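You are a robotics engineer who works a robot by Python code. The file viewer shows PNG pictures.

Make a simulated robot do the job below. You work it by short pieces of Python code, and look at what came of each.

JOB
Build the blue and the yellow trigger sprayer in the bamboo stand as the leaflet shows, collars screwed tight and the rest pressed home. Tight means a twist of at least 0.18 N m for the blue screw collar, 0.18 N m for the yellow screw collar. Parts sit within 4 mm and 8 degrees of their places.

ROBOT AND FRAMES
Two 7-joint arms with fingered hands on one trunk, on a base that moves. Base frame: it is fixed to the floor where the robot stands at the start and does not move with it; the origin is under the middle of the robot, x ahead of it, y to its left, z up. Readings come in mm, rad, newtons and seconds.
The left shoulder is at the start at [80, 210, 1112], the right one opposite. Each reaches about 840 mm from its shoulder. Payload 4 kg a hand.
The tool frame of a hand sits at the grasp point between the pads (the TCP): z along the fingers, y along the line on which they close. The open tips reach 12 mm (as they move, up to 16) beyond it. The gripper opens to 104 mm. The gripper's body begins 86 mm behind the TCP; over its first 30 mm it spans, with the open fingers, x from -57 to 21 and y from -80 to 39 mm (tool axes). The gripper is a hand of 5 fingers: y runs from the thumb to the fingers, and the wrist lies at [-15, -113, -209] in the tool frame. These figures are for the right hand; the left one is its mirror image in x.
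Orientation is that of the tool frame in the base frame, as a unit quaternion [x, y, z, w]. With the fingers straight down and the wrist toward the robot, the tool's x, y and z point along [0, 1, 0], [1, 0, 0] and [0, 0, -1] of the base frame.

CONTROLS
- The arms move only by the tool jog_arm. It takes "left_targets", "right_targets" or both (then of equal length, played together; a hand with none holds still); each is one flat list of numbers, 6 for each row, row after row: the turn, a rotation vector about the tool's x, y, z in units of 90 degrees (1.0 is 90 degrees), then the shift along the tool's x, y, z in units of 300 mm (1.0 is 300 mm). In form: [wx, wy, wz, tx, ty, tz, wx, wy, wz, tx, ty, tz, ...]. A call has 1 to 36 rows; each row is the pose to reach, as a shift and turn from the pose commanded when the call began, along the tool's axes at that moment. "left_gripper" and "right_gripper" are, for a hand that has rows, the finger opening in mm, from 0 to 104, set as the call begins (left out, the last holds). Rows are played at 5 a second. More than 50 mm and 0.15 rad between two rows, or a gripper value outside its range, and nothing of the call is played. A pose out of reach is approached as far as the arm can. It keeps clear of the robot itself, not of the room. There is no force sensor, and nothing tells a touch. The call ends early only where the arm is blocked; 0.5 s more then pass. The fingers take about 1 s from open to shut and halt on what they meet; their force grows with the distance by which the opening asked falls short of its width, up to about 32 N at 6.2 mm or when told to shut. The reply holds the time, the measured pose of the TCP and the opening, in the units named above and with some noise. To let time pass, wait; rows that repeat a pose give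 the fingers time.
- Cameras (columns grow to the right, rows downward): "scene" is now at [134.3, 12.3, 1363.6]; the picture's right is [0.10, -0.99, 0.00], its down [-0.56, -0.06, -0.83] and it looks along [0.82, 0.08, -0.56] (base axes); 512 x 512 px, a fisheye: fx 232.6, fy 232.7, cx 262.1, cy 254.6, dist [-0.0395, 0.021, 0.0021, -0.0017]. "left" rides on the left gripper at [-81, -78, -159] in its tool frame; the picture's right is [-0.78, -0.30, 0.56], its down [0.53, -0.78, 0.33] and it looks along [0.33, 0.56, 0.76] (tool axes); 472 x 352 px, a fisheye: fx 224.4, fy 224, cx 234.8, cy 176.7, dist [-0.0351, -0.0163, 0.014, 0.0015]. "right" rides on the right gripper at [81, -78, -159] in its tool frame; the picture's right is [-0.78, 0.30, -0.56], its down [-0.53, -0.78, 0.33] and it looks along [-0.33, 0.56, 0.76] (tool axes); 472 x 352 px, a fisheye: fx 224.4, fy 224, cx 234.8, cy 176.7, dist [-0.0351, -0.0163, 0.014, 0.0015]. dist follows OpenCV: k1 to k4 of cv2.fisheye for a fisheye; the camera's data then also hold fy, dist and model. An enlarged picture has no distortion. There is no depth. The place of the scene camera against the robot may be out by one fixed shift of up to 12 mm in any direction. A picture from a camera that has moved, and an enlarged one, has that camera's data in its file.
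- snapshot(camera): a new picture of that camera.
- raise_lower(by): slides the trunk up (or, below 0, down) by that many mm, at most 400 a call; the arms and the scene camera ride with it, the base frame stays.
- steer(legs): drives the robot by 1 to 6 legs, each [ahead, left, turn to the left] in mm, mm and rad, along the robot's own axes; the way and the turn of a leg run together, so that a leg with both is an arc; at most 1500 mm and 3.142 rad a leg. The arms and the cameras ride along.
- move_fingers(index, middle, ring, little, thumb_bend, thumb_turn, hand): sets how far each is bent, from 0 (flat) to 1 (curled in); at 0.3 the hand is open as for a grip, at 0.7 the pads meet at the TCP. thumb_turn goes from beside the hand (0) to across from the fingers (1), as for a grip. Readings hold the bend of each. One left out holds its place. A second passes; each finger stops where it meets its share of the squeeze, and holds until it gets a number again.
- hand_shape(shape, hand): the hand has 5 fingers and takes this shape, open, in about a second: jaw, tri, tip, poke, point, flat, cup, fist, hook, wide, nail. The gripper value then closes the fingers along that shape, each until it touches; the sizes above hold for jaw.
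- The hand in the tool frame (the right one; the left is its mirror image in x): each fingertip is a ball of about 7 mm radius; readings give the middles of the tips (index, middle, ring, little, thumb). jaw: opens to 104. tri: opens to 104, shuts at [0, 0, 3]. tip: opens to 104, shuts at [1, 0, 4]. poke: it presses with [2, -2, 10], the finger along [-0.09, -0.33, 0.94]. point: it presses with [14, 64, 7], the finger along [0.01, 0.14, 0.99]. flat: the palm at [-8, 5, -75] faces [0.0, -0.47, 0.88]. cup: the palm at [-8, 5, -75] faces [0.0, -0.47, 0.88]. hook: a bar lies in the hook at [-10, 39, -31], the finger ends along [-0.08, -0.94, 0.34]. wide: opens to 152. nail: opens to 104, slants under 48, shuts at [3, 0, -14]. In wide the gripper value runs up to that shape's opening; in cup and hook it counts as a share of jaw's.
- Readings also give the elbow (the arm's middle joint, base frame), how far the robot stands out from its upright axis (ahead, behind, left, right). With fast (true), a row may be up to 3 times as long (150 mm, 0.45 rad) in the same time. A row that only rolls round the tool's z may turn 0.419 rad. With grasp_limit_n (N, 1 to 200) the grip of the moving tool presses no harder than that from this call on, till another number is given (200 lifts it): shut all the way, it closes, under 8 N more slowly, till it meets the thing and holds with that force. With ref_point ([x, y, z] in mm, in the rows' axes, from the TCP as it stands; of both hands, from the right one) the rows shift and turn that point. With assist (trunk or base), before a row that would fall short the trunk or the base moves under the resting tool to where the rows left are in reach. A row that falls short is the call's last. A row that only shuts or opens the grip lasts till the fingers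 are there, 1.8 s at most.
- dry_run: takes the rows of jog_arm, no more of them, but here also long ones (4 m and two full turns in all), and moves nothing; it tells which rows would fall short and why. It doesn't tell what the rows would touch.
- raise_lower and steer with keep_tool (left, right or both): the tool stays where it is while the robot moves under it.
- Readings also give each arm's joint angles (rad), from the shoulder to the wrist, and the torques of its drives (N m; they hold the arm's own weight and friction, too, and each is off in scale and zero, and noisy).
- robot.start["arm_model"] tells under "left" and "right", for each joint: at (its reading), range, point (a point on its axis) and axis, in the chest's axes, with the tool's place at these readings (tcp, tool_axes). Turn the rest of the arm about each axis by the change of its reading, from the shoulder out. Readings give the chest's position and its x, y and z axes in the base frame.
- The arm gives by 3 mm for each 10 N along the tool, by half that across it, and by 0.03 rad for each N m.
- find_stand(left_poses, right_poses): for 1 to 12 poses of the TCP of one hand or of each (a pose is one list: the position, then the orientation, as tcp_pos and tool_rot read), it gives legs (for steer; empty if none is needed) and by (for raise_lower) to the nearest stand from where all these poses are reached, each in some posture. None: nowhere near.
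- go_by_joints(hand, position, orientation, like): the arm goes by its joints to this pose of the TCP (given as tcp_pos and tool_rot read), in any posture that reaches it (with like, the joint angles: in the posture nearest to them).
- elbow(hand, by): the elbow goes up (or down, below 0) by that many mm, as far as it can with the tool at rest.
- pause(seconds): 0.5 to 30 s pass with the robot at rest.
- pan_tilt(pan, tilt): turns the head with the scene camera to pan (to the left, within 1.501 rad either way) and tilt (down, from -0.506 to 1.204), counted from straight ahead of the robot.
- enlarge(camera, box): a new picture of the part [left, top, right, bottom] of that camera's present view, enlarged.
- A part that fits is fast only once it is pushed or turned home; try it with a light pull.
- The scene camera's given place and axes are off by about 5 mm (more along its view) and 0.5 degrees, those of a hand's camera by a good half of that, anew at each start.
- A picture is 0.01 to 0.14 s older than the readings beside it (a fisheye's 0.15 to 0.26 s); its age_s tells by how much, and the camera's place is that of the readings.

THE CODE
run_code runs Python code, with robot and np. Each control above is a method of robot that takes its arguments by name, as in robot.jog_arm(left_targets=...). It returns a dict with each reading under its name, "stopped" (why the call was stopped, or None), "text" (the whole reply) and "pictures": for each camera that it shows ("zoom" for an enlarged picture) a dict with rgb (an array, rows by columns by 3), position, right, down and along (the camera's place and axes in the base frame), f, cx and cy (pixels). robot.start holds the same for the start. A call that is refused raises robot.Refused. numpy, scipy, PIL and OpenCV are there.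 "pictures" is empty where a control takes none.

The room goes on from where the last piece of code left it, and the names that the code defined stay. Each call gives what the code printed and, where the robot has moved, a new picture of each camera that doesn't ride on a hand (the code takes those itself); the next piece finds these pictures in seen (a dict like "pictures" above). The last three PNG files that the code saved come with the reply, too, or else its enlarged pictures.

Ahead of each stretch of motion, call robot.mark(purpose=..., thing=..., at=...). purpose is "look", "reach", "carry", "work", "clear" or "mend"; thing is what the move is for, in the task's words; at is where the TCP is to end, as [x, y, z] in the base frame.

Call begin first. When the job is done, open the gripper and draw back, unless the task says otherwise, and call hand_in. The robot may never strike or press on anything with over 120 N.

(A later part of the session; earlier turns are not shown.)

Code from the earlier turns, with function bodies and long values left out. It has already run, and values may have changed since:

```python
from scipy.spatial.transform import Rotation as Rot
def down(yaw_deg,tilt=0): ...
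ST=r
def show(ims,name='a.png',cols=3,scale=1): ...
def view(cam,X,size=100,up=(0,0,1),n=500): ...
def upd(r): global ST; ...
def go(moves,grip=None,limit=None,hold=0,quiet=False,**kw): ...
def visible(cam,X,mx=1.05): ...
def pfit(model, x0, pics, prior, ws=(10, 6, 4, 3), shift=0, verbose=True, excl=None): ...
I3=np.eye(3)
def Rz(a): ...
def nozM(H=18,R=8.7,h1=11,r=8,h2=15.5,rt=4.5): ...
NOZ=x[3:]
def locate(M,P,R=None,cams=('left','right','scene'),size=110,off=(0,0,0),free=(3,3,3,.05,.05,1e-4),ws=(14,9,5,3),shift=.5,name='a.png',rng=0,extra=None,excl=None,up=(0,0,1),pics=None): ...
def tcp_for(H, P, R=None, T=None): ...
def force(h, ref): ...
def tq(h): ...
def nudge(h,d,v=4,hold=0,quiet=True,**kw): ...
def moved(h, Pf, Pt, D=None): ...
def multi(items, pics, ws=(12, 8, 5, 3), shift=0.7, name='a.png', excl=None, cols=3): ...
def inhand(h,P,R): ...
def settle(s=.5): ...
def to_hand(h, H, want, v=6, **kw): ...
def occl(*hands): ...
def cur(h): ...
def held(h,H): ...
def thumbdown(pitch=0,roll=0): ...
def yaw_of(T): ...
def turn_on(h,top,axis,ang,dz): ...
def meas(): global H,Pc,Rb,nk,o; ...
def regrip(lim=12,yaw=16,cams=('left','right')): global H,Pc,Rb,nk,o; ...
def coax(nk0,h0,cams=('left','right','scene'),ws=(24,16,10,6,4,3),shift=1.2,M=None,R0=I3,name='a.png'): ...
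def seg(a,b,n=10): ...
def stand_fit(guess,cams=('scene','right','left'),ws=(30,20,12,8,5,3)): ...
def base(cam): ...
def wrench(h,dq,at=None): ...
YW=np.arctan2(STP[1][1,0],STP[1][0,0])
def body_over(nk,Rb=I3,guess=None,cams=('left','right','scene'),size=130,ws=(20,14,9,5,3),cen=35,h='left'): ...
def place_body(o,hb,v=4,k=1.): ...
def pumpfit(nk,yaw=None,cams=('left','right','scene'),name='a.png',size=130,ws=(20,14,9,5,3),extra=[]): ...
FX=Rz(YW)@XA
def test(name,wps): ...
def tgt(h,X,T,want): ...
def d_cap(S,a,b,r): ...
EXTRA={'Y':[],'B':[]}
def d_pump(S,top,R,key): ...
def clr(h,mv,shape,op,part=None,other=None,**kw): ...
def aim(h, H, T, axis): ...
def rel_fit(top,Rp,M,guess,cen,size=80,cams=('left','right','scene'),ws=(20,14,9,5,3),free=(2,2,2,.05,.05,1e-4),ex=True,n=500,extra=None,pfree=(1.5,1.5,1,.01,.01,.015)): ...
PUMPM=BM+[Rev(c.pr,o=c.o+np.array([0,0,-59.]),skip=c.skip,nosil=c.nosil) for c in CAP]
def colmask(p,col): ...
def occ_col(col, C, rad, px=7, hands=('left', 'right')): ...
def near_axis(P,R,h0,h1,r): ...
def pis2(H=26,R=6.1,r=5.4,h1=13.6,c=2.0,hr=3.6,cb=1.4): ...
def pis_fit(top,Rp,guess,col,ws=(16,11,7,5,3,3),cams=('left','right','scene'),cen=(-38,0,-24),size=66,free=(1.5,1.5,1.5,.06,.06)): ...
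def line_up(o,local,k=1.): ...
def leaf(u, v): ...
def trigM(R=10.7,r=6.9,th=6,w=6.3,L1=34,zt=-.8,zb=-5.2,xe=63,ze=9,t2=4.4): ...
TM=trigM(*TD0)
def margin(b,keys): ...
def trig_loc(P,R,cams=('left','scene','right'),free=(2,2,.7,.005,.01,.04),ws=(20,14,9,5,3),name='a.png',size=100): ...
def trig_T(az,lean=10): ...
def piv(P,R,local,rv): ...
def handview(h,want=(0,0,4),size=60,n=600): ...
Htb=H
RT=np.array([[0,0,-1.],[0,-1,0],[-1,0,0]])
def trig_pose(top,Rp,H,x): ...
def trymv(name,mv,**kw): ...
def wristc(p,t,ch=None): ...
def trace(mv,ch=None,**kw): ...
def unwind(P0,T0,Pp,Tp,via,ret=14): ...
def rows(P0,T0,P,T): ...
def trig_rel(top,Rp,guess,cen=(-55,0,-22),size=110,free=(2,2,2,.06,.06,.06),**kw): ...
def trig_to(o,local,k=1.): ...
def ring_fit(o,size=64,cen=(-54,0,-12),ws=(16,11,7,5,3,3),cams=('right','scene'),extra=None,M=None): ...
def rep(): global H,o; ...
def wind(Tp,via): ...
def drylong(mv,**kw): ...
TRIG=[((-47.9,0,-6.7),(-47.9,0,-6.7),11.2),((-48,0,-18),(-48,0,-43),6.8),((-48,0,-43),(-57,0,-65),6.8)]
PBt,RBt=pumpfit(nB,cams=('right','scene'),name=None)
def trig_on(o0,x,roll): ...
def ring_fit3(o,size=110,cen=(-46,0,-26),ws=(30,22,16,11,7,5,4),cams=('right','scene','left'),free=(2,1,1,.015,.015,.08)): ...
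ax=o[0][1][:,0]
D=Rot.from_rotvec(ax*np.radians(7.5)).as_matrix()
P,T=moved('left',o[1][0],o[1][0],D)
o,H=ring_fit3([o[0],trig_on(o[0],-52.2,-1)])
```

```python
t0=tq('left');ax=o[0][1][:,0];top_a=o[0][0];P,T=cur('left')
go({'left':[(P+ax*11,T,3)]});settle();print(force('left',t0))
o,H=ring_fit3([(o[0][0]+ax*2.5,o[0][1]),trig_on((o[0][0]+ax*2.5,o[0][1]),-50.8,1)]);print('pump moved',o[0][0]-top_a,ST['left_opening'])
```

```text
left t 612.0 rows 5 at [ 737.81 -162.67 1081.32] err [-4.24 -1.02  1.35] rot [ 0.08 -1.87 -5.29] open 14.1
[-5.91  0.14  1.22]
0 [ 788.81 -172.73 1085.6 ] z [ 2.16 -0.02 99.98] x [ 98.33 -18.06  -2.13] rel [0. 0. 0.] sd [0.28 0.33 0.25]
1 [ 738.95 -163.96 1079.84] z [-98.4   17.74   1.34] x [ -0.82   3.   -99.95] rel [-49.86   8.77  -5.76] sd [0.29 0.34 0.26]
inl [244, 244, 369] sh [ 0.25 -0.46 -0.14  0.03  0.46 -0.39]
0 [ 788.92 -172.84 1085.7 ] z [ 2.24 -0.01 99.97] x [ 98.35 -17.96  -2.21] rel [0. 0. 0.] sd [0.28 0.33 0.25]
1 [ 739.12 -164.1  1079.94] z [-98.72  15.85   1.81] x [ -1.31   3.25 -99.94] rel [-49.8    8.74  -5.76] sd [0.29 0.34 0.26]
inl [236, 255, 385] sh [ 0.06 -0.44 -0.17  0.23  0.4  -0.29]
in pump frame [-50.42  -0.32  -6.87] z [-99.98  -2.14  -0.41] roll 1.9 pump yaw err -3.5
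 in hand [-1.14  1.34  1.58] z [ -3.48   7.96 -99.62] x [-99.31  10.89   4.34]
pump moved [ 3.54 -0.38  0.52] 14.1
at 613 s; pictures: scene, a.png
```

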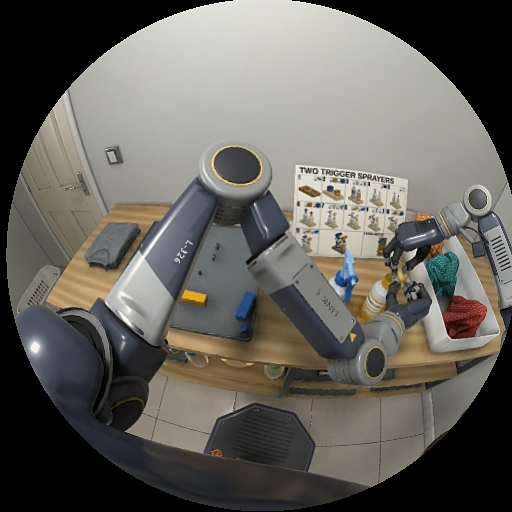

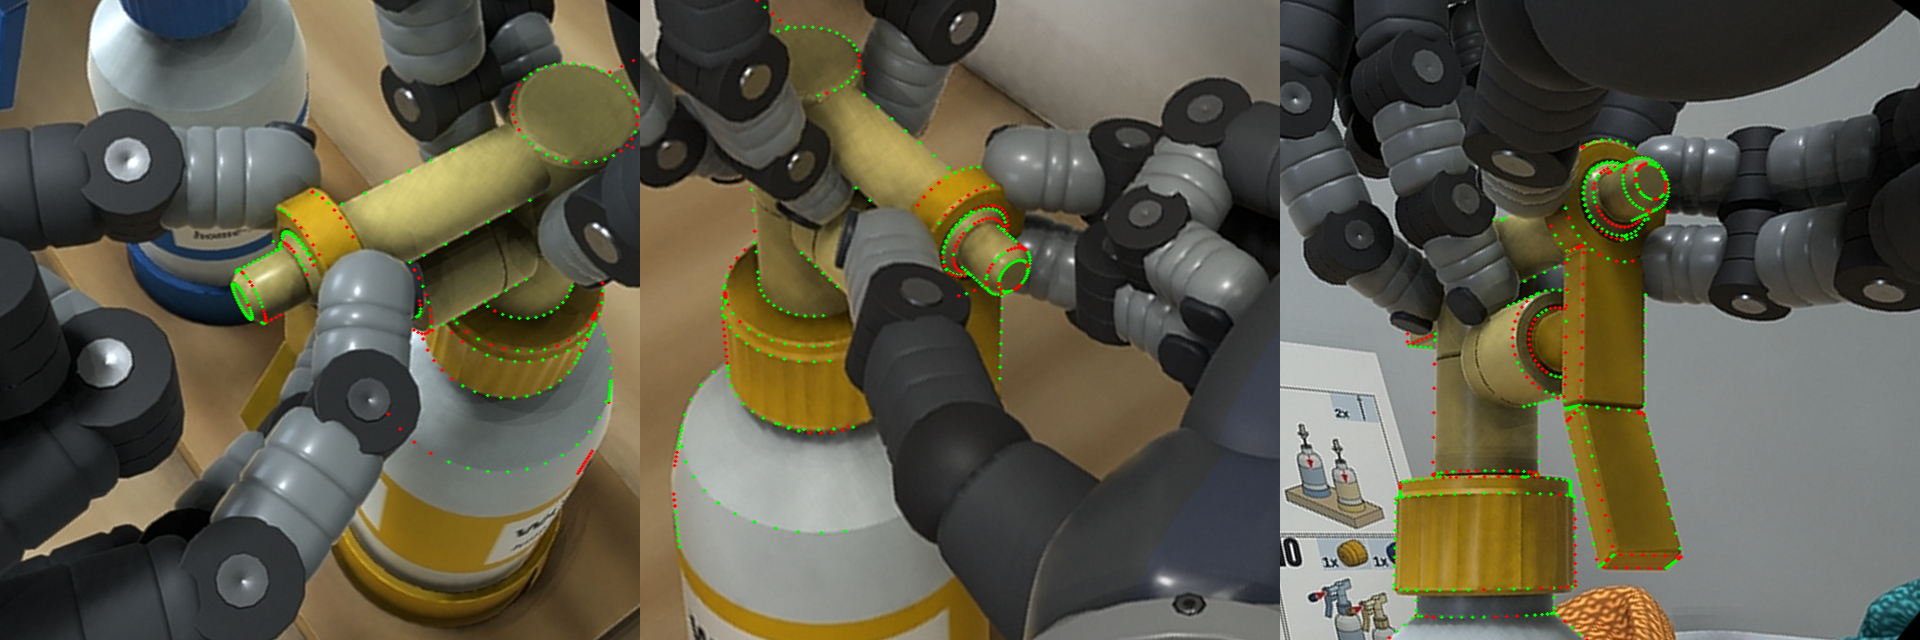

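```python
P,T=cur('left')
r=upd(robot.jog_arm(left_targets=np.array([np.r_[0,0,0,(T.T@(ax*d))/300] for d in(2,3.8,3.8,3.8,1,-3,-7,-10,-12)]).ravel().tolist()));settle();print(force('left',t0),cur('left')[0]-P)
o0=(top_a-ax*1.5,o[0][1]);o,H=ring_fit3([o0,trig_on(o0,-50.8,1.5)]);print('pump moved',o[0][0]-top_a,ST['left_opening'])
```

```text
[ 3.16 -3.06  0.66] [-5.21  2.09 -0.94]
0 [ 784.58 -172.49 1085.22] z [  0.18   0.26 100.  ] x [ 97.82 -20.76  -0.12] rel [0. 0. 0.] sd [0.28 0.34 0.25]
1 [ 734.91 -162.12 1078.75] z [-98.5   17.2    1.61] x [ -1.04   3.39 -99.94] rel [-49.68  10.37  -6.47] sd [0.29 0.34 0.26]
inl [264, 267, 365] sh [-0.89  0.18 -0.58  0.48 -0.15 -0.27]
0 [ 784.63 -172.35 1085.15] z [  0.1    0.29 100.  ] x [ 97.81 -20.8   -0.04] rel [0. 0. 0.] sd [0.28 0.34 0.25]
1 [ 734.98 -161.97 1078.67] z [-98.54  16.93   1.48] x [ -0.92   3.34 -99.94] rel [-49.65  10.37  -6.48] sd [0.29 0.34 0.26]
inl [269, 267, 367] sh [-0.84  0.27 -0.42  0.38  0.02 -0.35]
in pump frame [-50.72  -0.16  -6.5 ] z [-99.91  -3.94   1.43] roll 1.9 pump yaw err -5.1
 in hand [-1.44  1.13  2.61] z [ -4.01   6.15 -99.73] x [-99.3   10.85   4.66]
pump moved [-0.75  0.12 -0.02] 14.0
at 615 s; pictures: scene, a.png
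```

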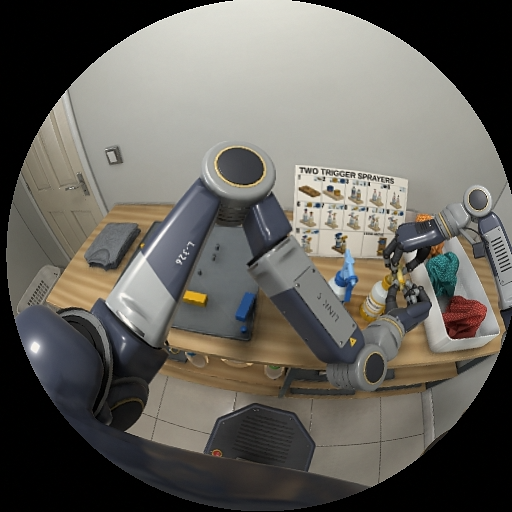

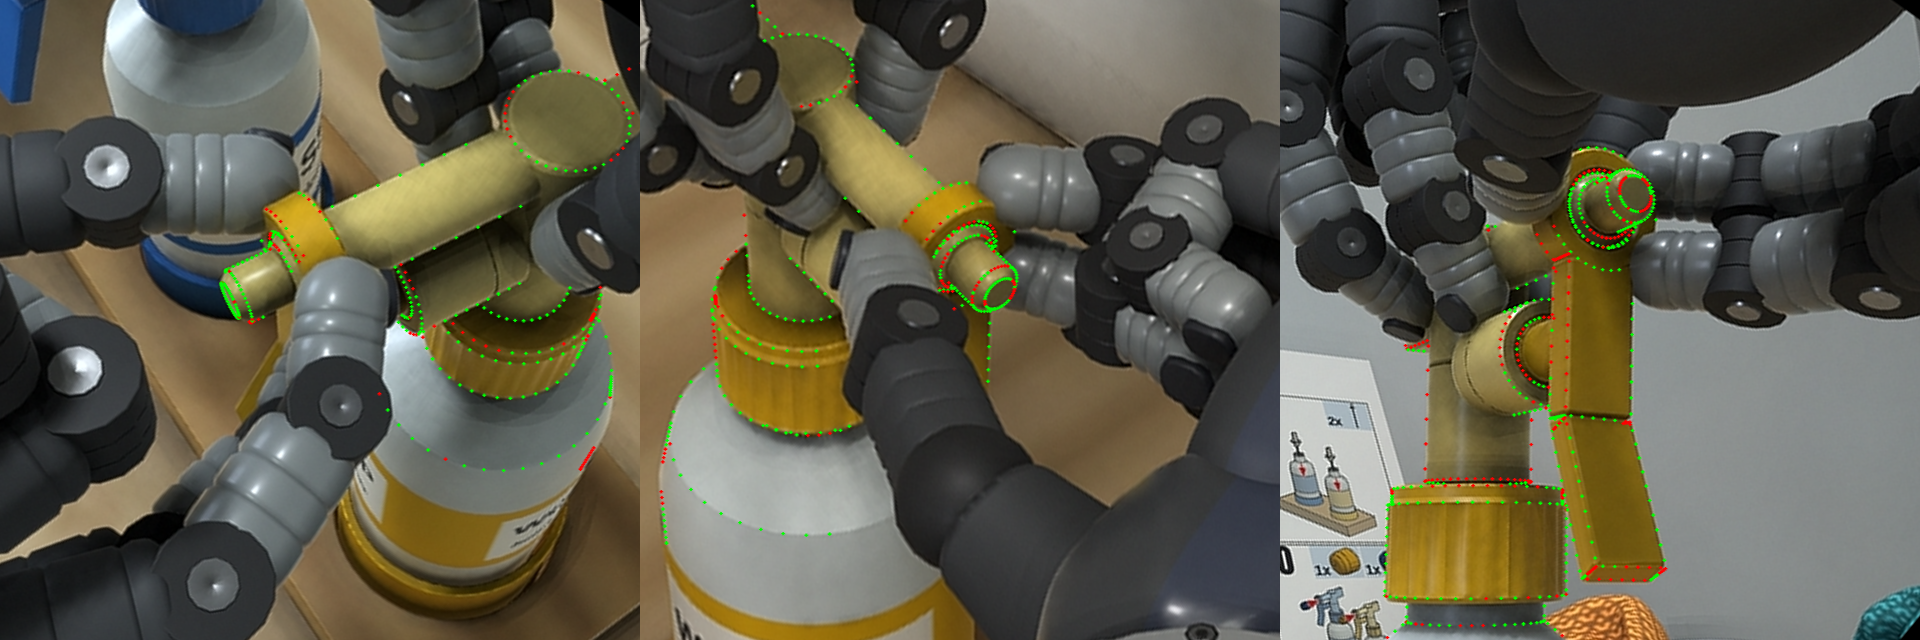

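```python
nudge('left',-ax*3,v=2);settle();print(force('left',t0))
o0=(o[0][0]-ax*1.2,o[0][1]);o,H=ring_fit3([o0,trig_on(o0,-50.8,1.9)]);print('pump moved',o[0][0]-top_a,ST['left_opening'])
```

```text
left moved [-1.52  1.26  0.29] dF [ 3.48 -2.3  -2.03] t 615.9
[ 6.11 -4.28 -0.95]
0 [ 783.63 -171.91 1084.77] z [ -0.5    0.59 100.  ] x [ 97.67 -21.46   0.61] rel [0. 0. 0.] sd [0.28 0.34 0.25]
1 [ 733.93 -160.57 1078.16] z [-97.8   20.88  -0.19] x [   0.38    0.85 -100.  ] rel [-49.7   11.34  -6.61] sd [0.29 0.34 0.27]
inl [247, 279, 364] sh [-0.89  0.17 -0.27  0.09 -0.04 -0.87]
0 [ 783.67 -171.75 1084.71] z [ -0.52   0.64 100.  ] x [ 97.67 -21.45   0.65] rel [0. 0. 0.] sd [0.28 0.34 0.25]
1 [ 733.97 -160.42 1078.11] z [-97.77  21.    -0.29] x [   0.47    0.82 -100.  ] rel [-49.71  11.32  -6.6 ] sd [0.29 0.34 0.26]
inl [246, 277, 364] sh [-0.83  0.26 -0.13 -0.02  0.11 -0.94]
in pump frame [-51.02   0.43  -6.26] z [-100.     -0.46    0.35] roll 0.8 pump yaw err -5.5
 in hand [-2.31  0.79  3.22] z [ -6.31   2.07 -99.78] x [-98.94  12.97   6.53]
pump moved [-1.7   0.71 -0.47] 14.1
at 616 s; pictures: scene, a.png
```

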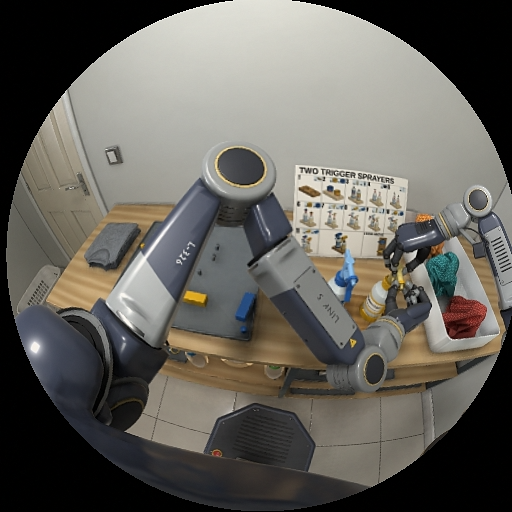

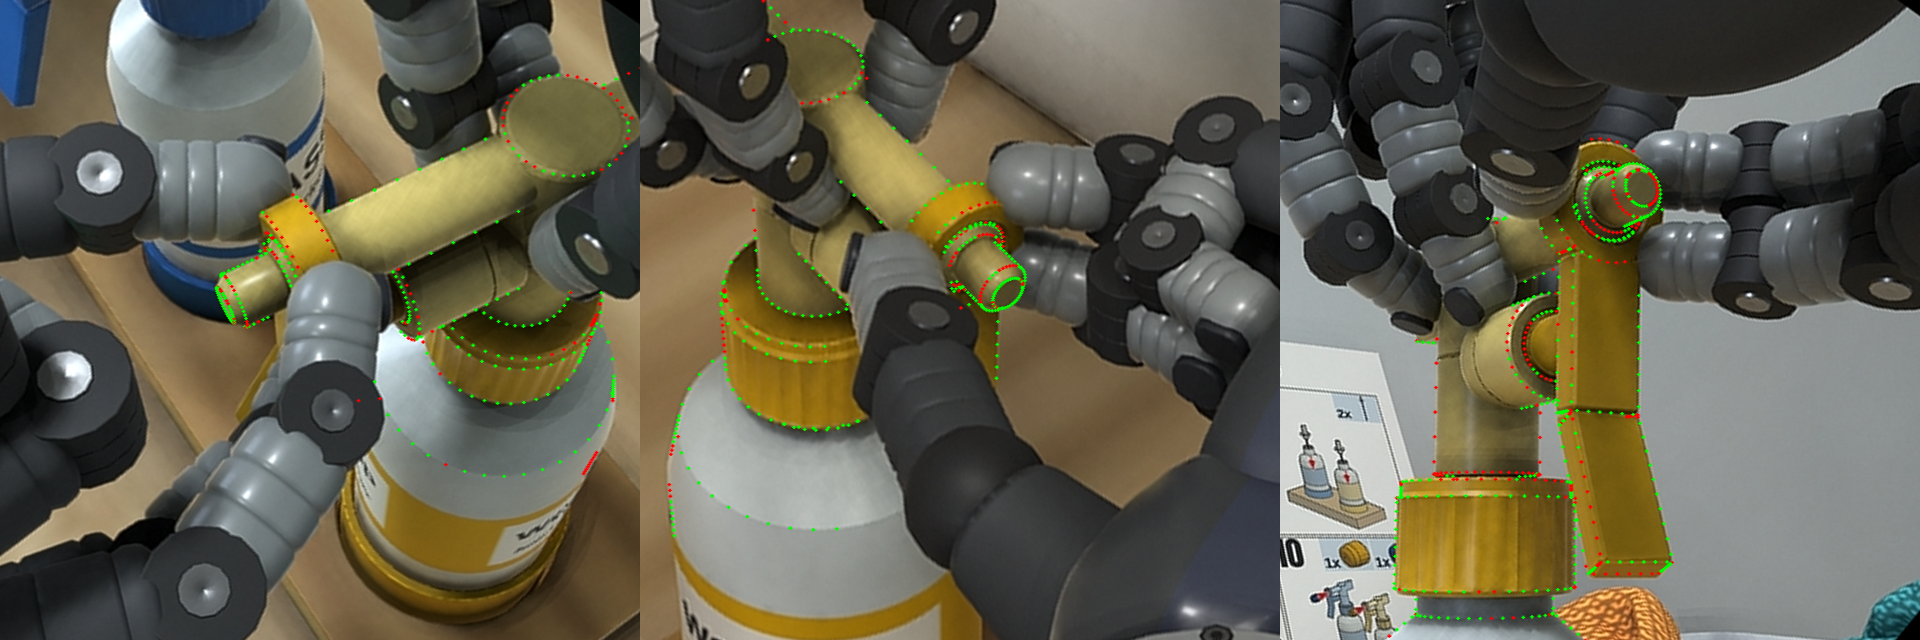

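```python
PYt,RYt=o[0];EXTRA['Y']=EXTRA['Y'][:1]+TRIG
print(NOZ);NM=nozM(*NOZ)
nzy,_=locate(NM,(1025,604,865.6),cams=('scene','right'),size=60,off=(0,0,8),free=(3,3,.3,.003,.003,1e-4),ws=(30,20,14,9,5,3),name='a.png')
P,T=cur('left');Tp15=trig_pose(PBt,Rz(YW),Htb,-80)[1]
for yaw in(-25,0,20):
    Tn=down(yaw);Pn=nzy+[0,0,10]-Tn@np.array([0,1.4,3.6])
    wl=[(P-ax*28+[0,0,-2],T,14)]+wind(Tp15,[((688,-50,1045),-97,1.),((718,35,1040),-85,.78),((805,165,1035),-50,.3)])+[(Pn+[-70,-110,70],down(yaw-6)),(Pn+[0,0,34],Tn,30),(Pn+[0,0,14],Tn,14)]
    mv={'left':wl};drylong(mv,blend=30,w=.148)
clr('left',mv,'tri',34,other=('tri',20),blend=30,w=.148)
```

```text
[16.55  9.    9.93  8.02 14.52  4.5 ]
loc [1023.73  604.36  865.2 ] sd [0.5  0.64 0.28] zaxis [ -0.1   -0.02 100.  ] xaxis [100.   -0.    0.1] inl [128, 105] sh [-0.87 -0.37  0.65  1.54]
28 rows: every row is in reach
28 rows: every row is in reach
29 rows: every row is in reach
Y [7, 14, 16, 41, 76, 106, 135, 158, 176, 196, 218, 242, 266, 300, 338, 361, 380, 401, 426, 455, 485, 518, 547, 570, 594, 619, 644, 646, 646]
B [64, 66, 53, 35, 36, 30, 36, 53, 68, 83, 104, 126, 148, 180, 217, 252, 268, 288, 313, 339, 367, 399, 428, 451, 475, 499, 524, 527, 526]
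hand [28, 41, 60, 71, 93, 114, 136, 155, 169, 183, 200, 219, 242, 276, 315, 337, 352, 371, 394, 421, 452, 487, 519, 545, 571, 598, 624, 630, 631]
low [995, 994, 989, 982, 979, 990, 1006, 1023, 1021, 1020, 1018, 1017, 1016, 1011, 1002, 993, 984, 975, 967, 958, 950, 942, 933, 926, 918, 910, 902, 888, 881]
at 616 s; pictures: scene, a.png
```

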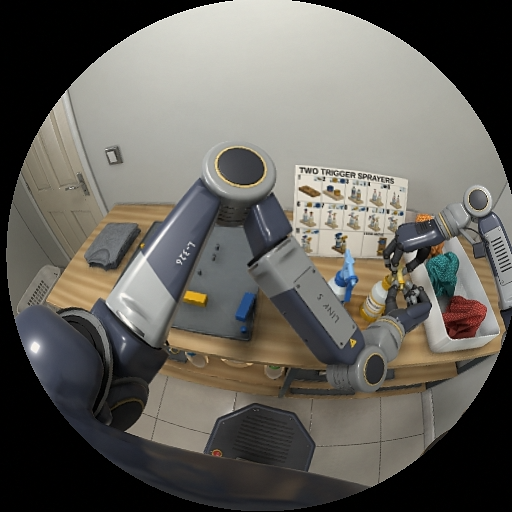

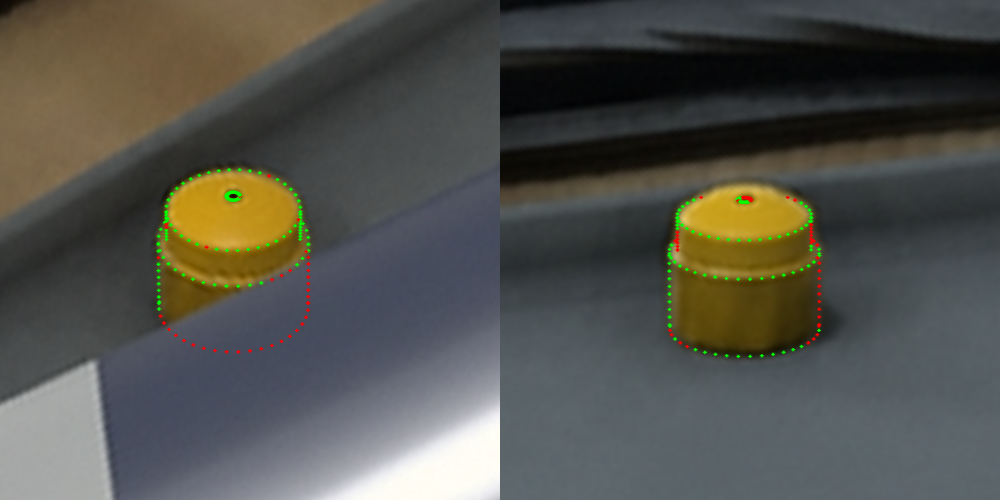

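```python
yaw=-15;Tn=down(yaw);NG=np.array([0,0,8.7]);Pn=nzy+NG-Tn@np.array([0,1.4,3.6])
robot.mark(purpose='clear',thing='yellow trigger',at=(P-ax*28).round().tolist())
go({'left':[(P+ax*.6,T,.6),(P-ax*28+[0,0,-2],T,14)]},grip={'left':32},limit=200,blend=.2)
robot.mark(purpose='reach',thing='yellow nozzle',at=Pn.round().tolist())
wl=wind(Tp15,[((688,-50,1045),-97,1.),((718,35,1040),-85,.78),((805,165,1035),-50,.3)])+[(Pn+[-70,-110,70],down(yaw-6)),(Pn+[0,0,34],Tn,30),(Pn+[0,0,12],Tn,14)]
mv={'left':wl};r=drylong(mv,blend=30,w=.148)
if 'every row' in r['text']:
    go(mv,blend=30,w=.148);settle()
    nzy,_=locate(NM,nzy,size=70,off=(0,0,8),free=(3,3,.5,.003,.003,1e-4),ws=(30,20,14,9,5,3),name='a.png',excl=occl('left','right'));H=inhand('left',nzy,I3);print(H[0]+H[1]@NG,ST['left_fingertips'])
    o,_=ring_fit3([(PYt+[1.5,-.5,.5],RYt),trig_on((PYt+[1.5,-.5,.5],RYt),-50.8,1.5)],cams=('right','scene'))
```

```text
left t 617.4 rows 3 at [ 699.17 -154.07 1077.94] err [-4.49 -0.42 -1.02] rot [-1.72  2.71 -6.27] open 31.3
27 rows: every row is in reach
left t 623.7 rows 27 at [1020.75  604.2   890.09] err [-1.62 -0.52  0.59] rot [-3.93  2.97 -0.28] open 33.1
loc [1024.17  604.61  865.45] sd [0.37 0.41 0.33] zaxis [  0.03  -0.06 100.  ] xaxis [100.     0.    -0.03] inl [143, 103, 139] sh [ 0.95  0.11  0.14 -0.8  -0.96  0.23]
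 in hand [ 1.14  3.43 24.67] z [  -0.53   -0.19 -100.  ] x [25.8  96.61 -0.32]
[ 1.1   3.41 15.97] [[-9.0, 22.8, 3.3], [8.6, 23.7, 4.7], [24.9, -6.9, -54.7], [36.4, -8.4, -61.1], [0.1, -24.0, 2.4]]
0 [ 786.71 -171.32 1085.93] z [ 1.92  1.04 99.98] x [ 99.43 -10.54  -1.8 ] rel [0. 0. 0.] sd [0.48 0.46 0.29]
1 [ 736.68 -160.78 1079.7 ] z [-97.61  21.71   1.05] x [ -3.25  -9.82 -99.46] rel [-50.02  10.54  -6.23] sd [0.49 0.46 0.3 ]
inl [338, 357] sh [ 0.08 -0.82 -1.1   0.73]
0 [ 787.07 -170.76 1086.21] z [ 2.04  1.32 99.97] x [ 99.46 -10.18  -1.9 ] rel [0. 0. 0.] sd [0.49 0.46 0.29]
1 [ 736.33 -161.07 1080.47] z [-97.51  22.17   0.59] x [ -2.52  -8.47 -99.61] rel [-50.73   9.69  -5.74] sd [0.49 0.46 0.29]
inl [333, 349] sh [ 0.1  -0.22 -0.64  0.87]
in pump frame [-51.34   4.58  -6.65] z [-99.25  12.15  -1.11] roll -4.1 pump yaw err 1.1
 in hand [-813.99  -77.52 -185.92] z [ -3.74 -99.93  -0.37] x [-8.31 -0.06 99.65]
at 624 s; pictures: scene, a.png
```

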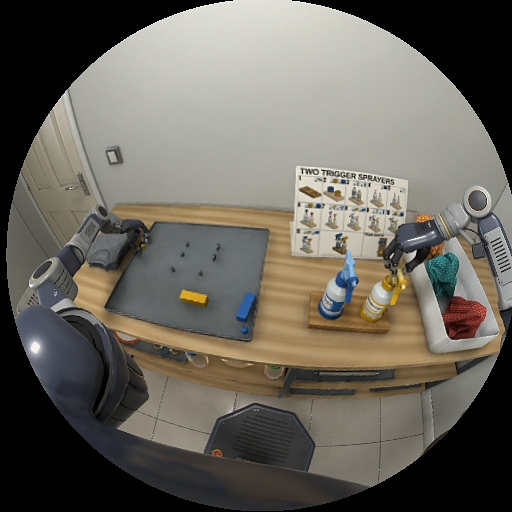

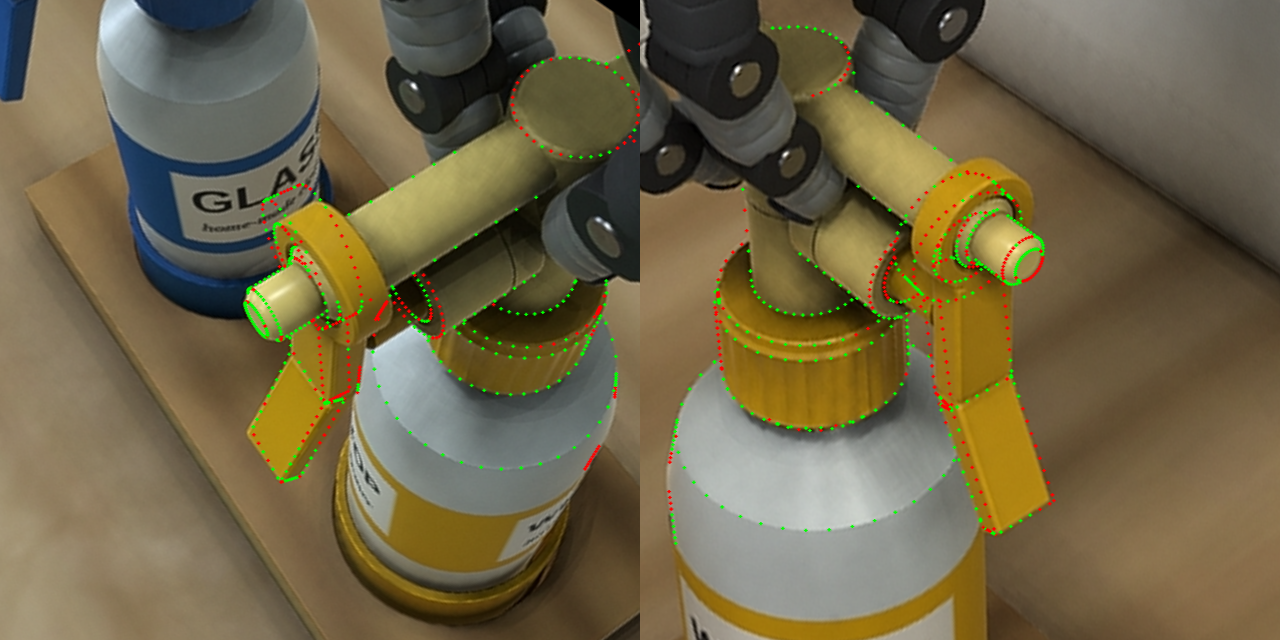

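```python
o,_=ring_fit3([o[0],trig_on(o[0],-50.8,1.)],cams=('right','scene'));PYt,RYt=o[0];show(pfit.ims,'b.png',2)
g=H[0]+H[1]@NG
to_hand('left',g,(0,1.2,3.8),v=7)
settle();nzy,_=locate(NM,nzy,size=70,off=(0,0,8),free=(2,2,.5,.003,.003,1e-4),ws=(20,14,9,5,3),name='a.png',excl=occl('left','right'));H=inhand('left',nzy,I3);print(H[0]+H[1]@NG)
```

```text
0 [ 787.02 -170.64 1086.61] z [ 2.09  1.35 99.97] x [ 99.47 -10.14  -1.94] rel [0. 0. 0.] sd [0.48 0.45 0.27]
1 [ 736.53 -165.65 1080.9 ] z [-99.55   9.1    2.77] x [ -2.64   1.62 -99.95] rel [-50.49   5.    -5.7 ] sd [0.48 0.45 0.28]
inl [411, 426] sh [ 0.14 -0.01 -0.83  1.01]
0 [ 787.04 -170.56 1086.71] z [ 2.09  1.37 99.97] x [ 99.47 -10.12  -1.94] rel [0. 0. 0.] sd [0.48 0.45 0.27]
1 [ 736.54 -165.58 1081.  ] z [-99.58   8.76   2.8 ] x [ -2.67   1.65 -99.95] rel [-50.5    4.98  -5.7 ] sd [0.48 0.45 0.28]
inl [409, 428] sh [ 0.18  0.09 -0.78  1.05]
in pump frame [-50.62  -0.05  -6.69] z [-99.99  -1.37   0.84] roll 1.7 pump yaw err 1.1
 in hand [-818.3   -76.16 -186.43] z [-17.24 -98.47  -2.52] x [ 1.43 -2.81 99.95]
left t 625.4 rows 2 at [1023.    607.94  877.53] err [-0.02  3.   -0.42] rot [ 0.13 -1.04  0.15] open 33.1
loc [1024.57  606.26  865.01] sd [0.37 0.41 0.32] zaxis [  0.05  -0.1  100.  ] xaxis [100.     0.    -0.05] inl [138, 91, 140] sh [-0.48  0.14  0.44 -0.38  0.02  0.58]
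 in hand [-0.87  2.3  12.27] z [  -0.51   -0.14 -100.  ] x [25.76 96.63 -0.27]
[-0.91  2.29  3.57]
at 626 s; pictures: scene, b.png, a.png
```

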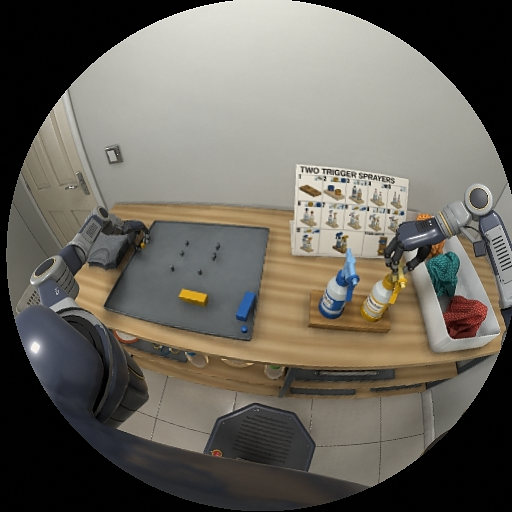

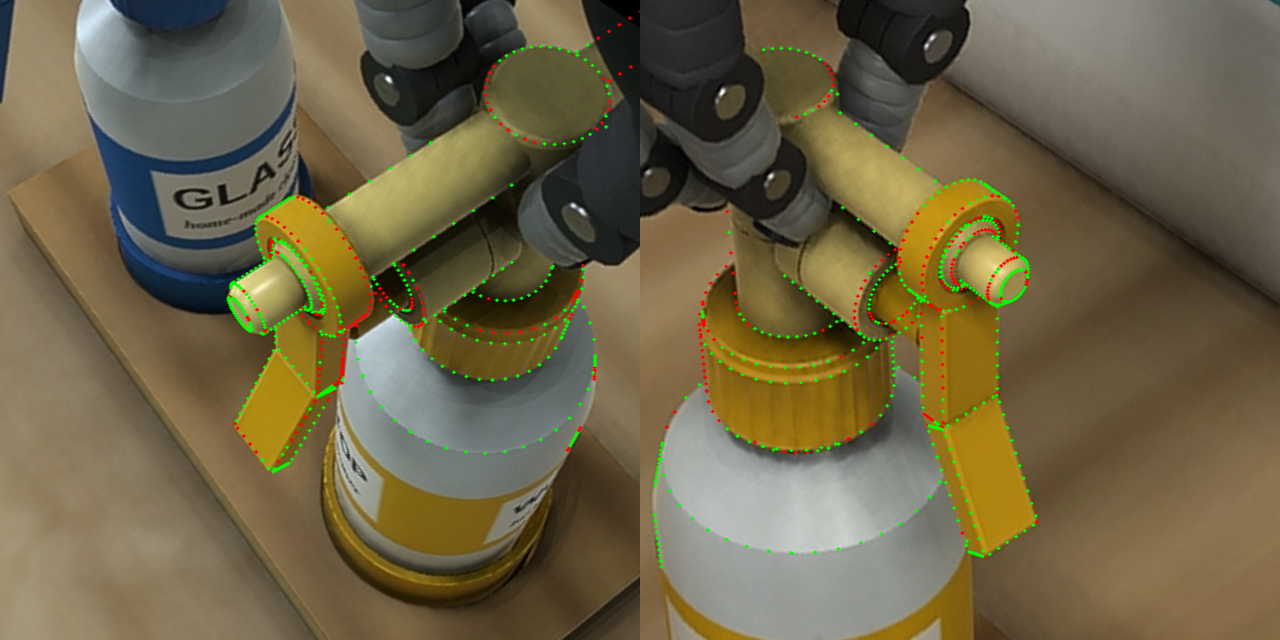

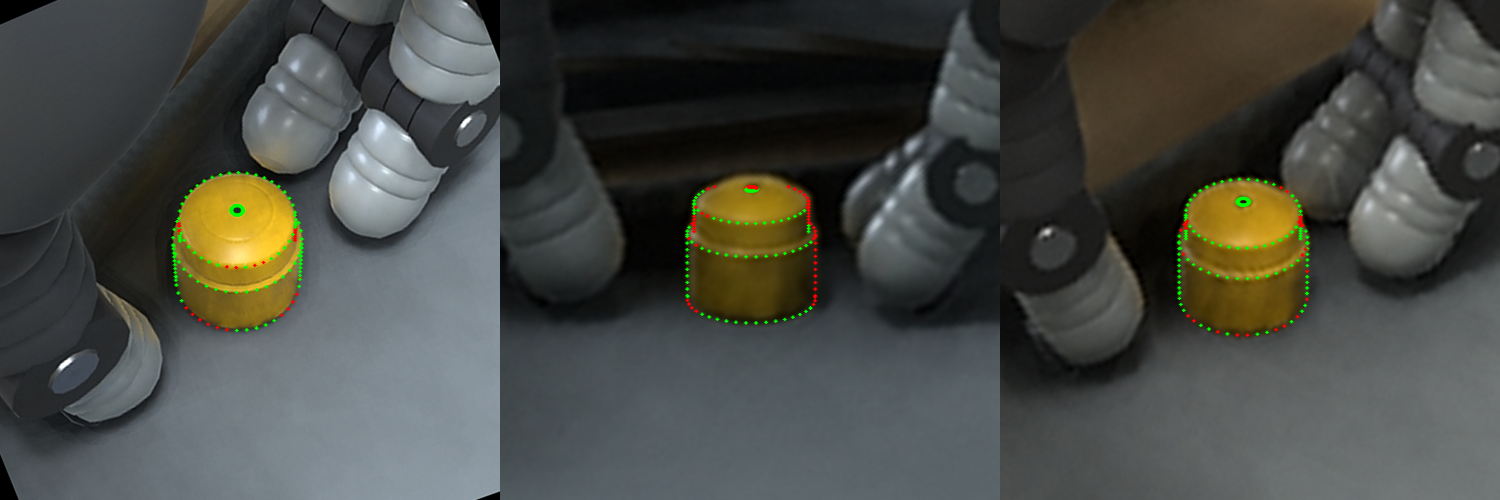

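```python
r=upd(robot.jog_arm(left_targets=[0,0,0,-.7/300,.6/300,0]*2,left_gripper=0.,grasp_limit_n=7));print(ST['left_opening'],ST['left_fingertips'],ST['t'])
robot.mark(purpose='carry',thing='yellow nozzle',at=[715,-163,1079])
P,T=cur('left');go({'left':[(P+[0,0,8],T,7),(P+[-6,-8,40],T,16)]},blend=4);settle()
print(ST['left_opening'],ST['left_fingertips'])
q=held('left',(np.array([0,1.4,12.3]),H[1]))
q=locate(NM,*q,size=70,off=(0,0,8),free=(2,2,2,.08,.08,1e-4),ws=(24,16,10,6,4,3),excl=occ_col('Y',q[0]+[0,0,8],14,8));H=inhand('left',*q)
```

```text
11.7 [[-8.2, 11.2, 3.6], [8.6, 11.4, 4.1], [24.9, -7.2, -57.9], [36.0, -8.5, -65.4], [-0.4, -16.6, 3.0]] 627.7
left t 629.3 rows 5 at [1017.18  597.85  916.91] err [-0.3   1.14 -1.71] rot [ 1.41  1.94 -1.93] open 12.5
12.5 [[-8.2, 11.2, 3.6], [8.7, 11.6, 4.6], [25.3, -5.4, -63.9], [36.5, -6.1, -69.4], [1.4, -14.6, 1.7]]
loc [1017.08  598.78  904.77] sd [0.41 0.45 0.44] zaxis [ 3.52  0.37 99.94] xaxis [99.94 -0.14 -3.52] inl [110, 43, 106] sh [ 0.09  0.66  0.81 -1.11 -0.69  0.52]
 in hand [ 1.16 -0.39 12.  ] z [  0.73   3.05 -99.95] x [25.75 96.58  3.13]
at 630 s; pictures: scene, a.png
```

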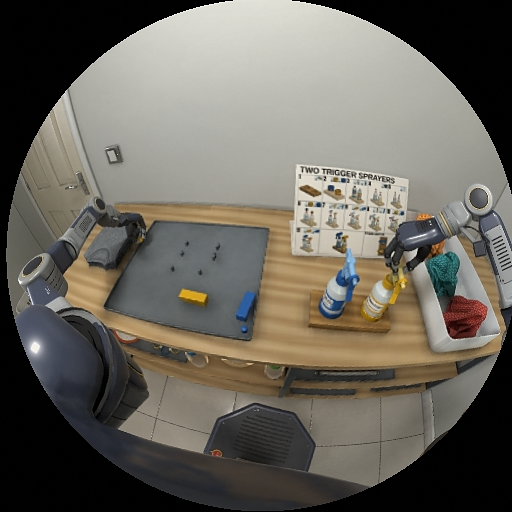

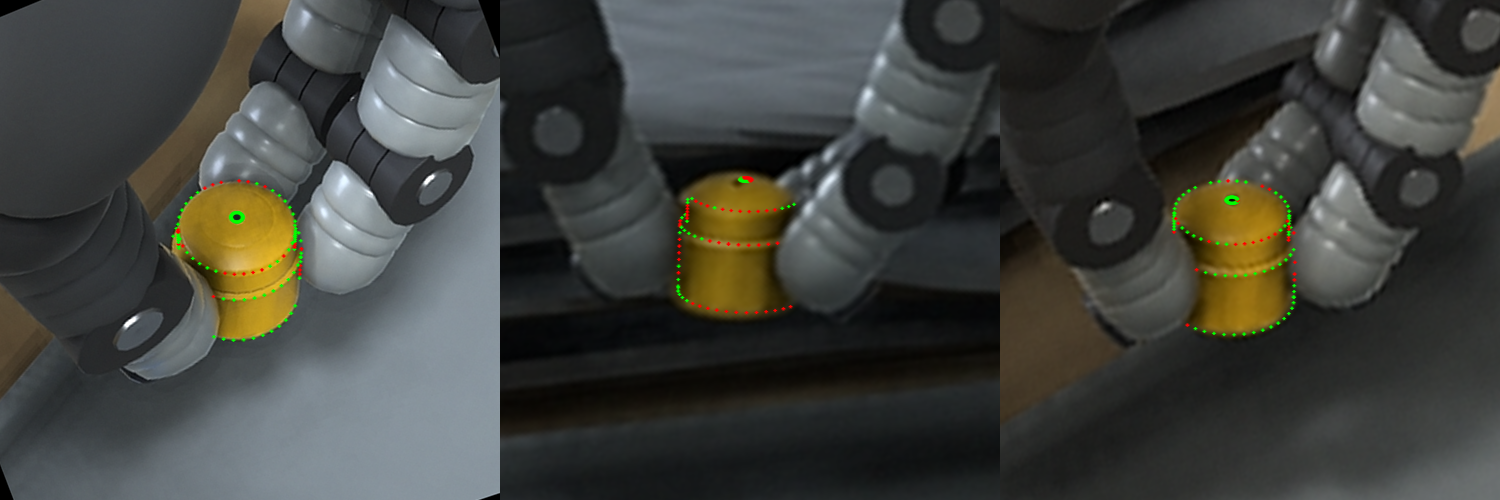

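```python
Hny=H
def noz_pose(top,Rp,H,x,roll=3):
    T=aim('left',H,Rp@Rz(-YW)@thumbdown(0,roll),-Rp[:,0]);return tcp_for(H,top+Rp@np.array([x,0,-6.7]),T=T)
Pp,Tp=noz_pose(PYt,RYt,Hny,-71);print(Pp);P0,T0=cur('left')
part=np.array([np.r_[Hny[0]+Hny[1]@np.array([0,0,8.]),10]])
mv={'left':[(P0+[-50,-80,45],down(-20))]+wind(Tp15,[((805,165,1035),-50,.3),((718,35,1040),-85,.78),((688,-50,1050),-97,1.)])+[(Pp-FX*14+[0,6,0],Tp,30),(Pp+[0,0,2],Tp,12)]}
r=drylong(mv,blend=40,w=.148);clr('left',mv,'tri',12,part=part,other=('tri',20),blend=40,w=.148)
```

```text
[ 704.33 -162.22 1080.37]
26 rows: every row is in reach
Y [657, 629, 600, 568, 537, 507, 477, 446, 415, 376, 338, 302, 267, 242, 220, 200, 183, 163, 140, 110, 82, 58, 37, 24, 12, 7]
B [538, 510, 482, 451, 421, 391, 359, 330, 296, 258, 220, 184, 150, 126, 103, 85, 71, 55, 39, 32, 39, 45, 61, 83, 86, 86]
hand [637, 604, 570, 536, 503, 471, 441, 413, 387, 354, 314, 275, 239, 215, 199, 186, 173, 158, 139, 116, 95, 80, 71, 65, 57, 52]
low [911, 929, 944, 955, 962, 970, 978, 985, 993, 1001, 1008, 1015, 1020, 1021, 1022, 1023, 1025, 1018, 1003, 989, 982, 979, 978, 978, 979, 980]
at 630 s; pictures: scene
```

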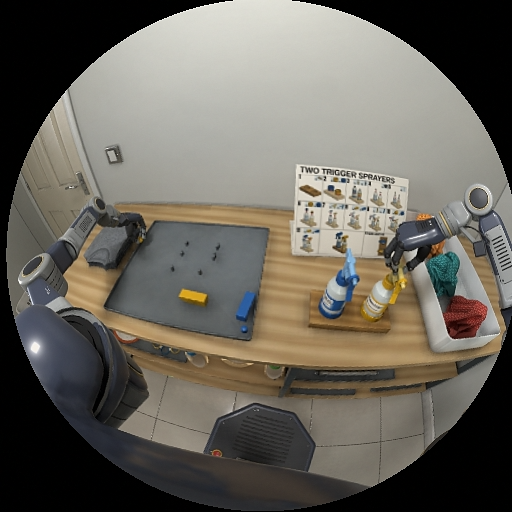

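```python
go(mv,blend=40,w=.148);settle()
TROLL={'Y':1.7,'B':-3.5}
def gun(top,Rp,col,noz=False):
    L=[(PUMPM,top,Rp),(TM,)+trig_on((top,Rp),-50.75,TROLL[col])]
    if noz: L.append((NM,top+Rp@np.array([NSEAT,0,-6.7]),Rp@RT))
    return L
def gunfit(top,Rp,col,cams=('right','scene','left'),noz=False,size=130,ws=(30,22,16,11,7,5,3),name=None):
    C=top+Rp@np.array([-28,0,-28.]);pcs=[view(c,C,size,n=500) for c in cams if visible(c,C,1.1)]
    m=lambda x:gun(x[:3],Rp@Rot.from_rotvec(x[3:6]).as_matrix(),col,noz);best=None
    for y0 in(0,-.06,.06):
        x=pfit(m,np.r_[top,0,0,y0],pcs,(2,2,1,.015,.015,.06),ws,.8,False,occl('left','right'))
        if best is None or sum(pfit.n)>best[0]: best=(sum(pfit.n),x,pfit.ims,pfit.n)
    top,Rp=m(best[1])[0][1:];print('pump',top,'tilt',Rp[:,2]*100,'yaw err %.1f'%np.degrees(np.arctan2(Rp[1,0],Rp[0,0])-YW),best[3])
    if name: show(best[2],name,3)
    return top,Rp
def noz_fit(o,col,ws=(26,18,12,8,5,4),size=66,cen=(-62,0,-10),cams=('right','scene','left'),free=(1.5,1.5,1.5,.04,.04)):
    (top,Rp),g=o;pcs=[view(c,top+Rp@np.array(cen,float),size,n=640) for c in cams];noz_fit.pics=pcs
    m=lambda x:gun(x[:3],Rp@Rot.from_rotvec(x[3:6]).as_matrix(),col)+[(NM,x[6:9],g[1]@Rot.from_rotvec([x[9],x[10],0]).as_matrix())]
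    x=np.r_[top,0,0,0,g[0],0,0]
    for w in(ws,ws[2:]):
        q=m(x);x=pfit(m,x,pcs,np.r_[1.5,1.5,1,.006,.006,.02,free],w,.8,False,occ_col(col,near_axis(q[2][1],q[2][2],-2,18,10.5),0,12 if w is ws else 7))
    q=m(x);show(pfit.ims,'a.png',3);top,Rp=q[0][1:]
    print('pump',top,'yaw err %.1f'%np.degrees(np.arctan2(Rp[1,0],Rp[0,0])-YW),'inl',pfit.n,'sh',pfit.shift)
    print('nozzle in pump',Rp.T@(q[2][1]-top),Rp.T@q[2][2][:,2]*100);return [q[0][1:],q[2][1:]],inhand('left',*q[2][1:])
PYt,RYt=gunfit(PYt,RYt,'Y')
o,H=noz_fit([(PYt,RYt),held('left',Hny)],'Y',ws=(36,26,18,12,8,5,4),size=72,cen=(-66,0,-10))
```

```text
left t 636.2 rows 26 at [ 707.76 -162.83 1078.49] err [ 3.44 -0.6  -3.89] rot [ 1.54 -3.51 -0.41] open 8.6
pump [ 785.83 -172.52 1085.21] tilt [ 1.24 -0.29 99.99] yaw err -2.7 [459, 442, 366]
pump [ 785.46 -172.38 1085.57] yaw err -2.7 inl [339, 333, 206] sh [-1.    0.97 -0.23  0.17 -0.71  0.78]
nozzle in pump [-66.21  -2.74  -8.85] [-99.51  -8.91   4.35]
 in hand [-0.7  -0.29 11.84] z [  4.87   5.22 -99.74] x [25.67 96.44  6.3 ]
at 637 s; pictures: scene, a.png
```

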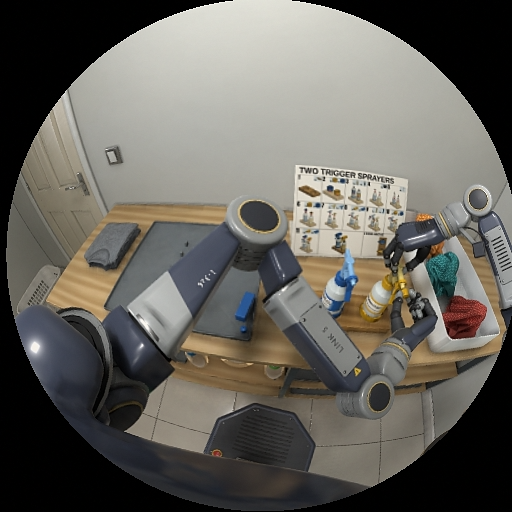

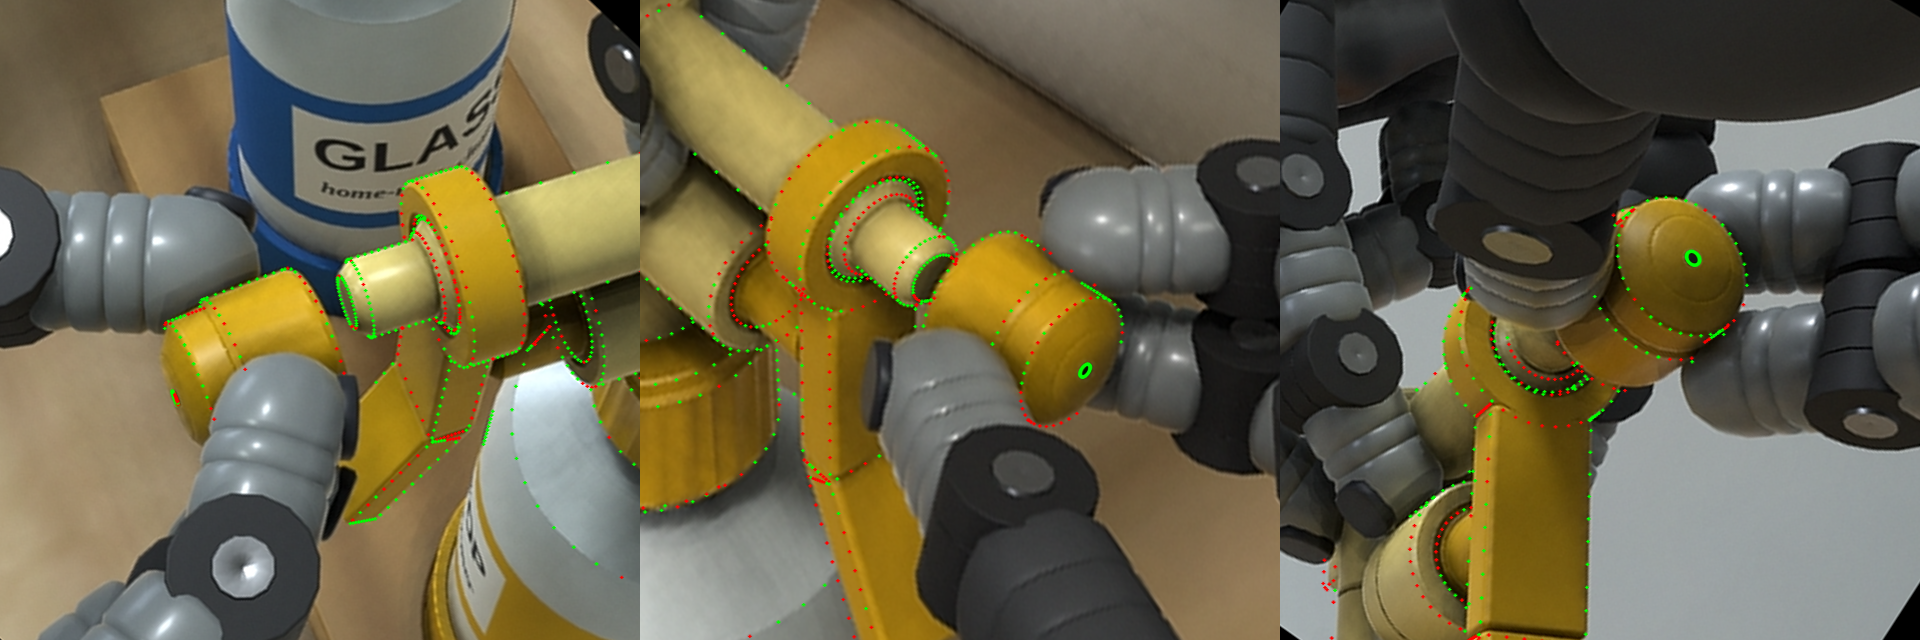

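```python
P,T=line_up(o,(-64.,0,-6.7),k=.9);go({'left':[(P,T,2.5)]},w=.045);settle()
o,H=noz_fit([o[0],held('left',H)],'Y',ws=(36,26,18,12,8,5,4))
```

```text
left t 637.6 rows 2 at [ 710.59 -160.72 1080.  ] err [-0.02 -1.18 -0.05] rot [6.39 1.71 3.14] open 10.3
pump [ 784.99 -171.92 1085.46] yaw err -5.5 inl [339, 283, 227] sh [-0.75  0.77 -0.45  0.04 -0.5   0.8 ]
nozzle in pump [-63.85  -3.78  -6.44] [-99.88  -4.83   0.25]
 in hand [-0.45 -0.93 11.08] z [  4.34   3.79 -99.83] x [25.74 96.51  4.78]
at 638 s; pictures: scene, a.png
```

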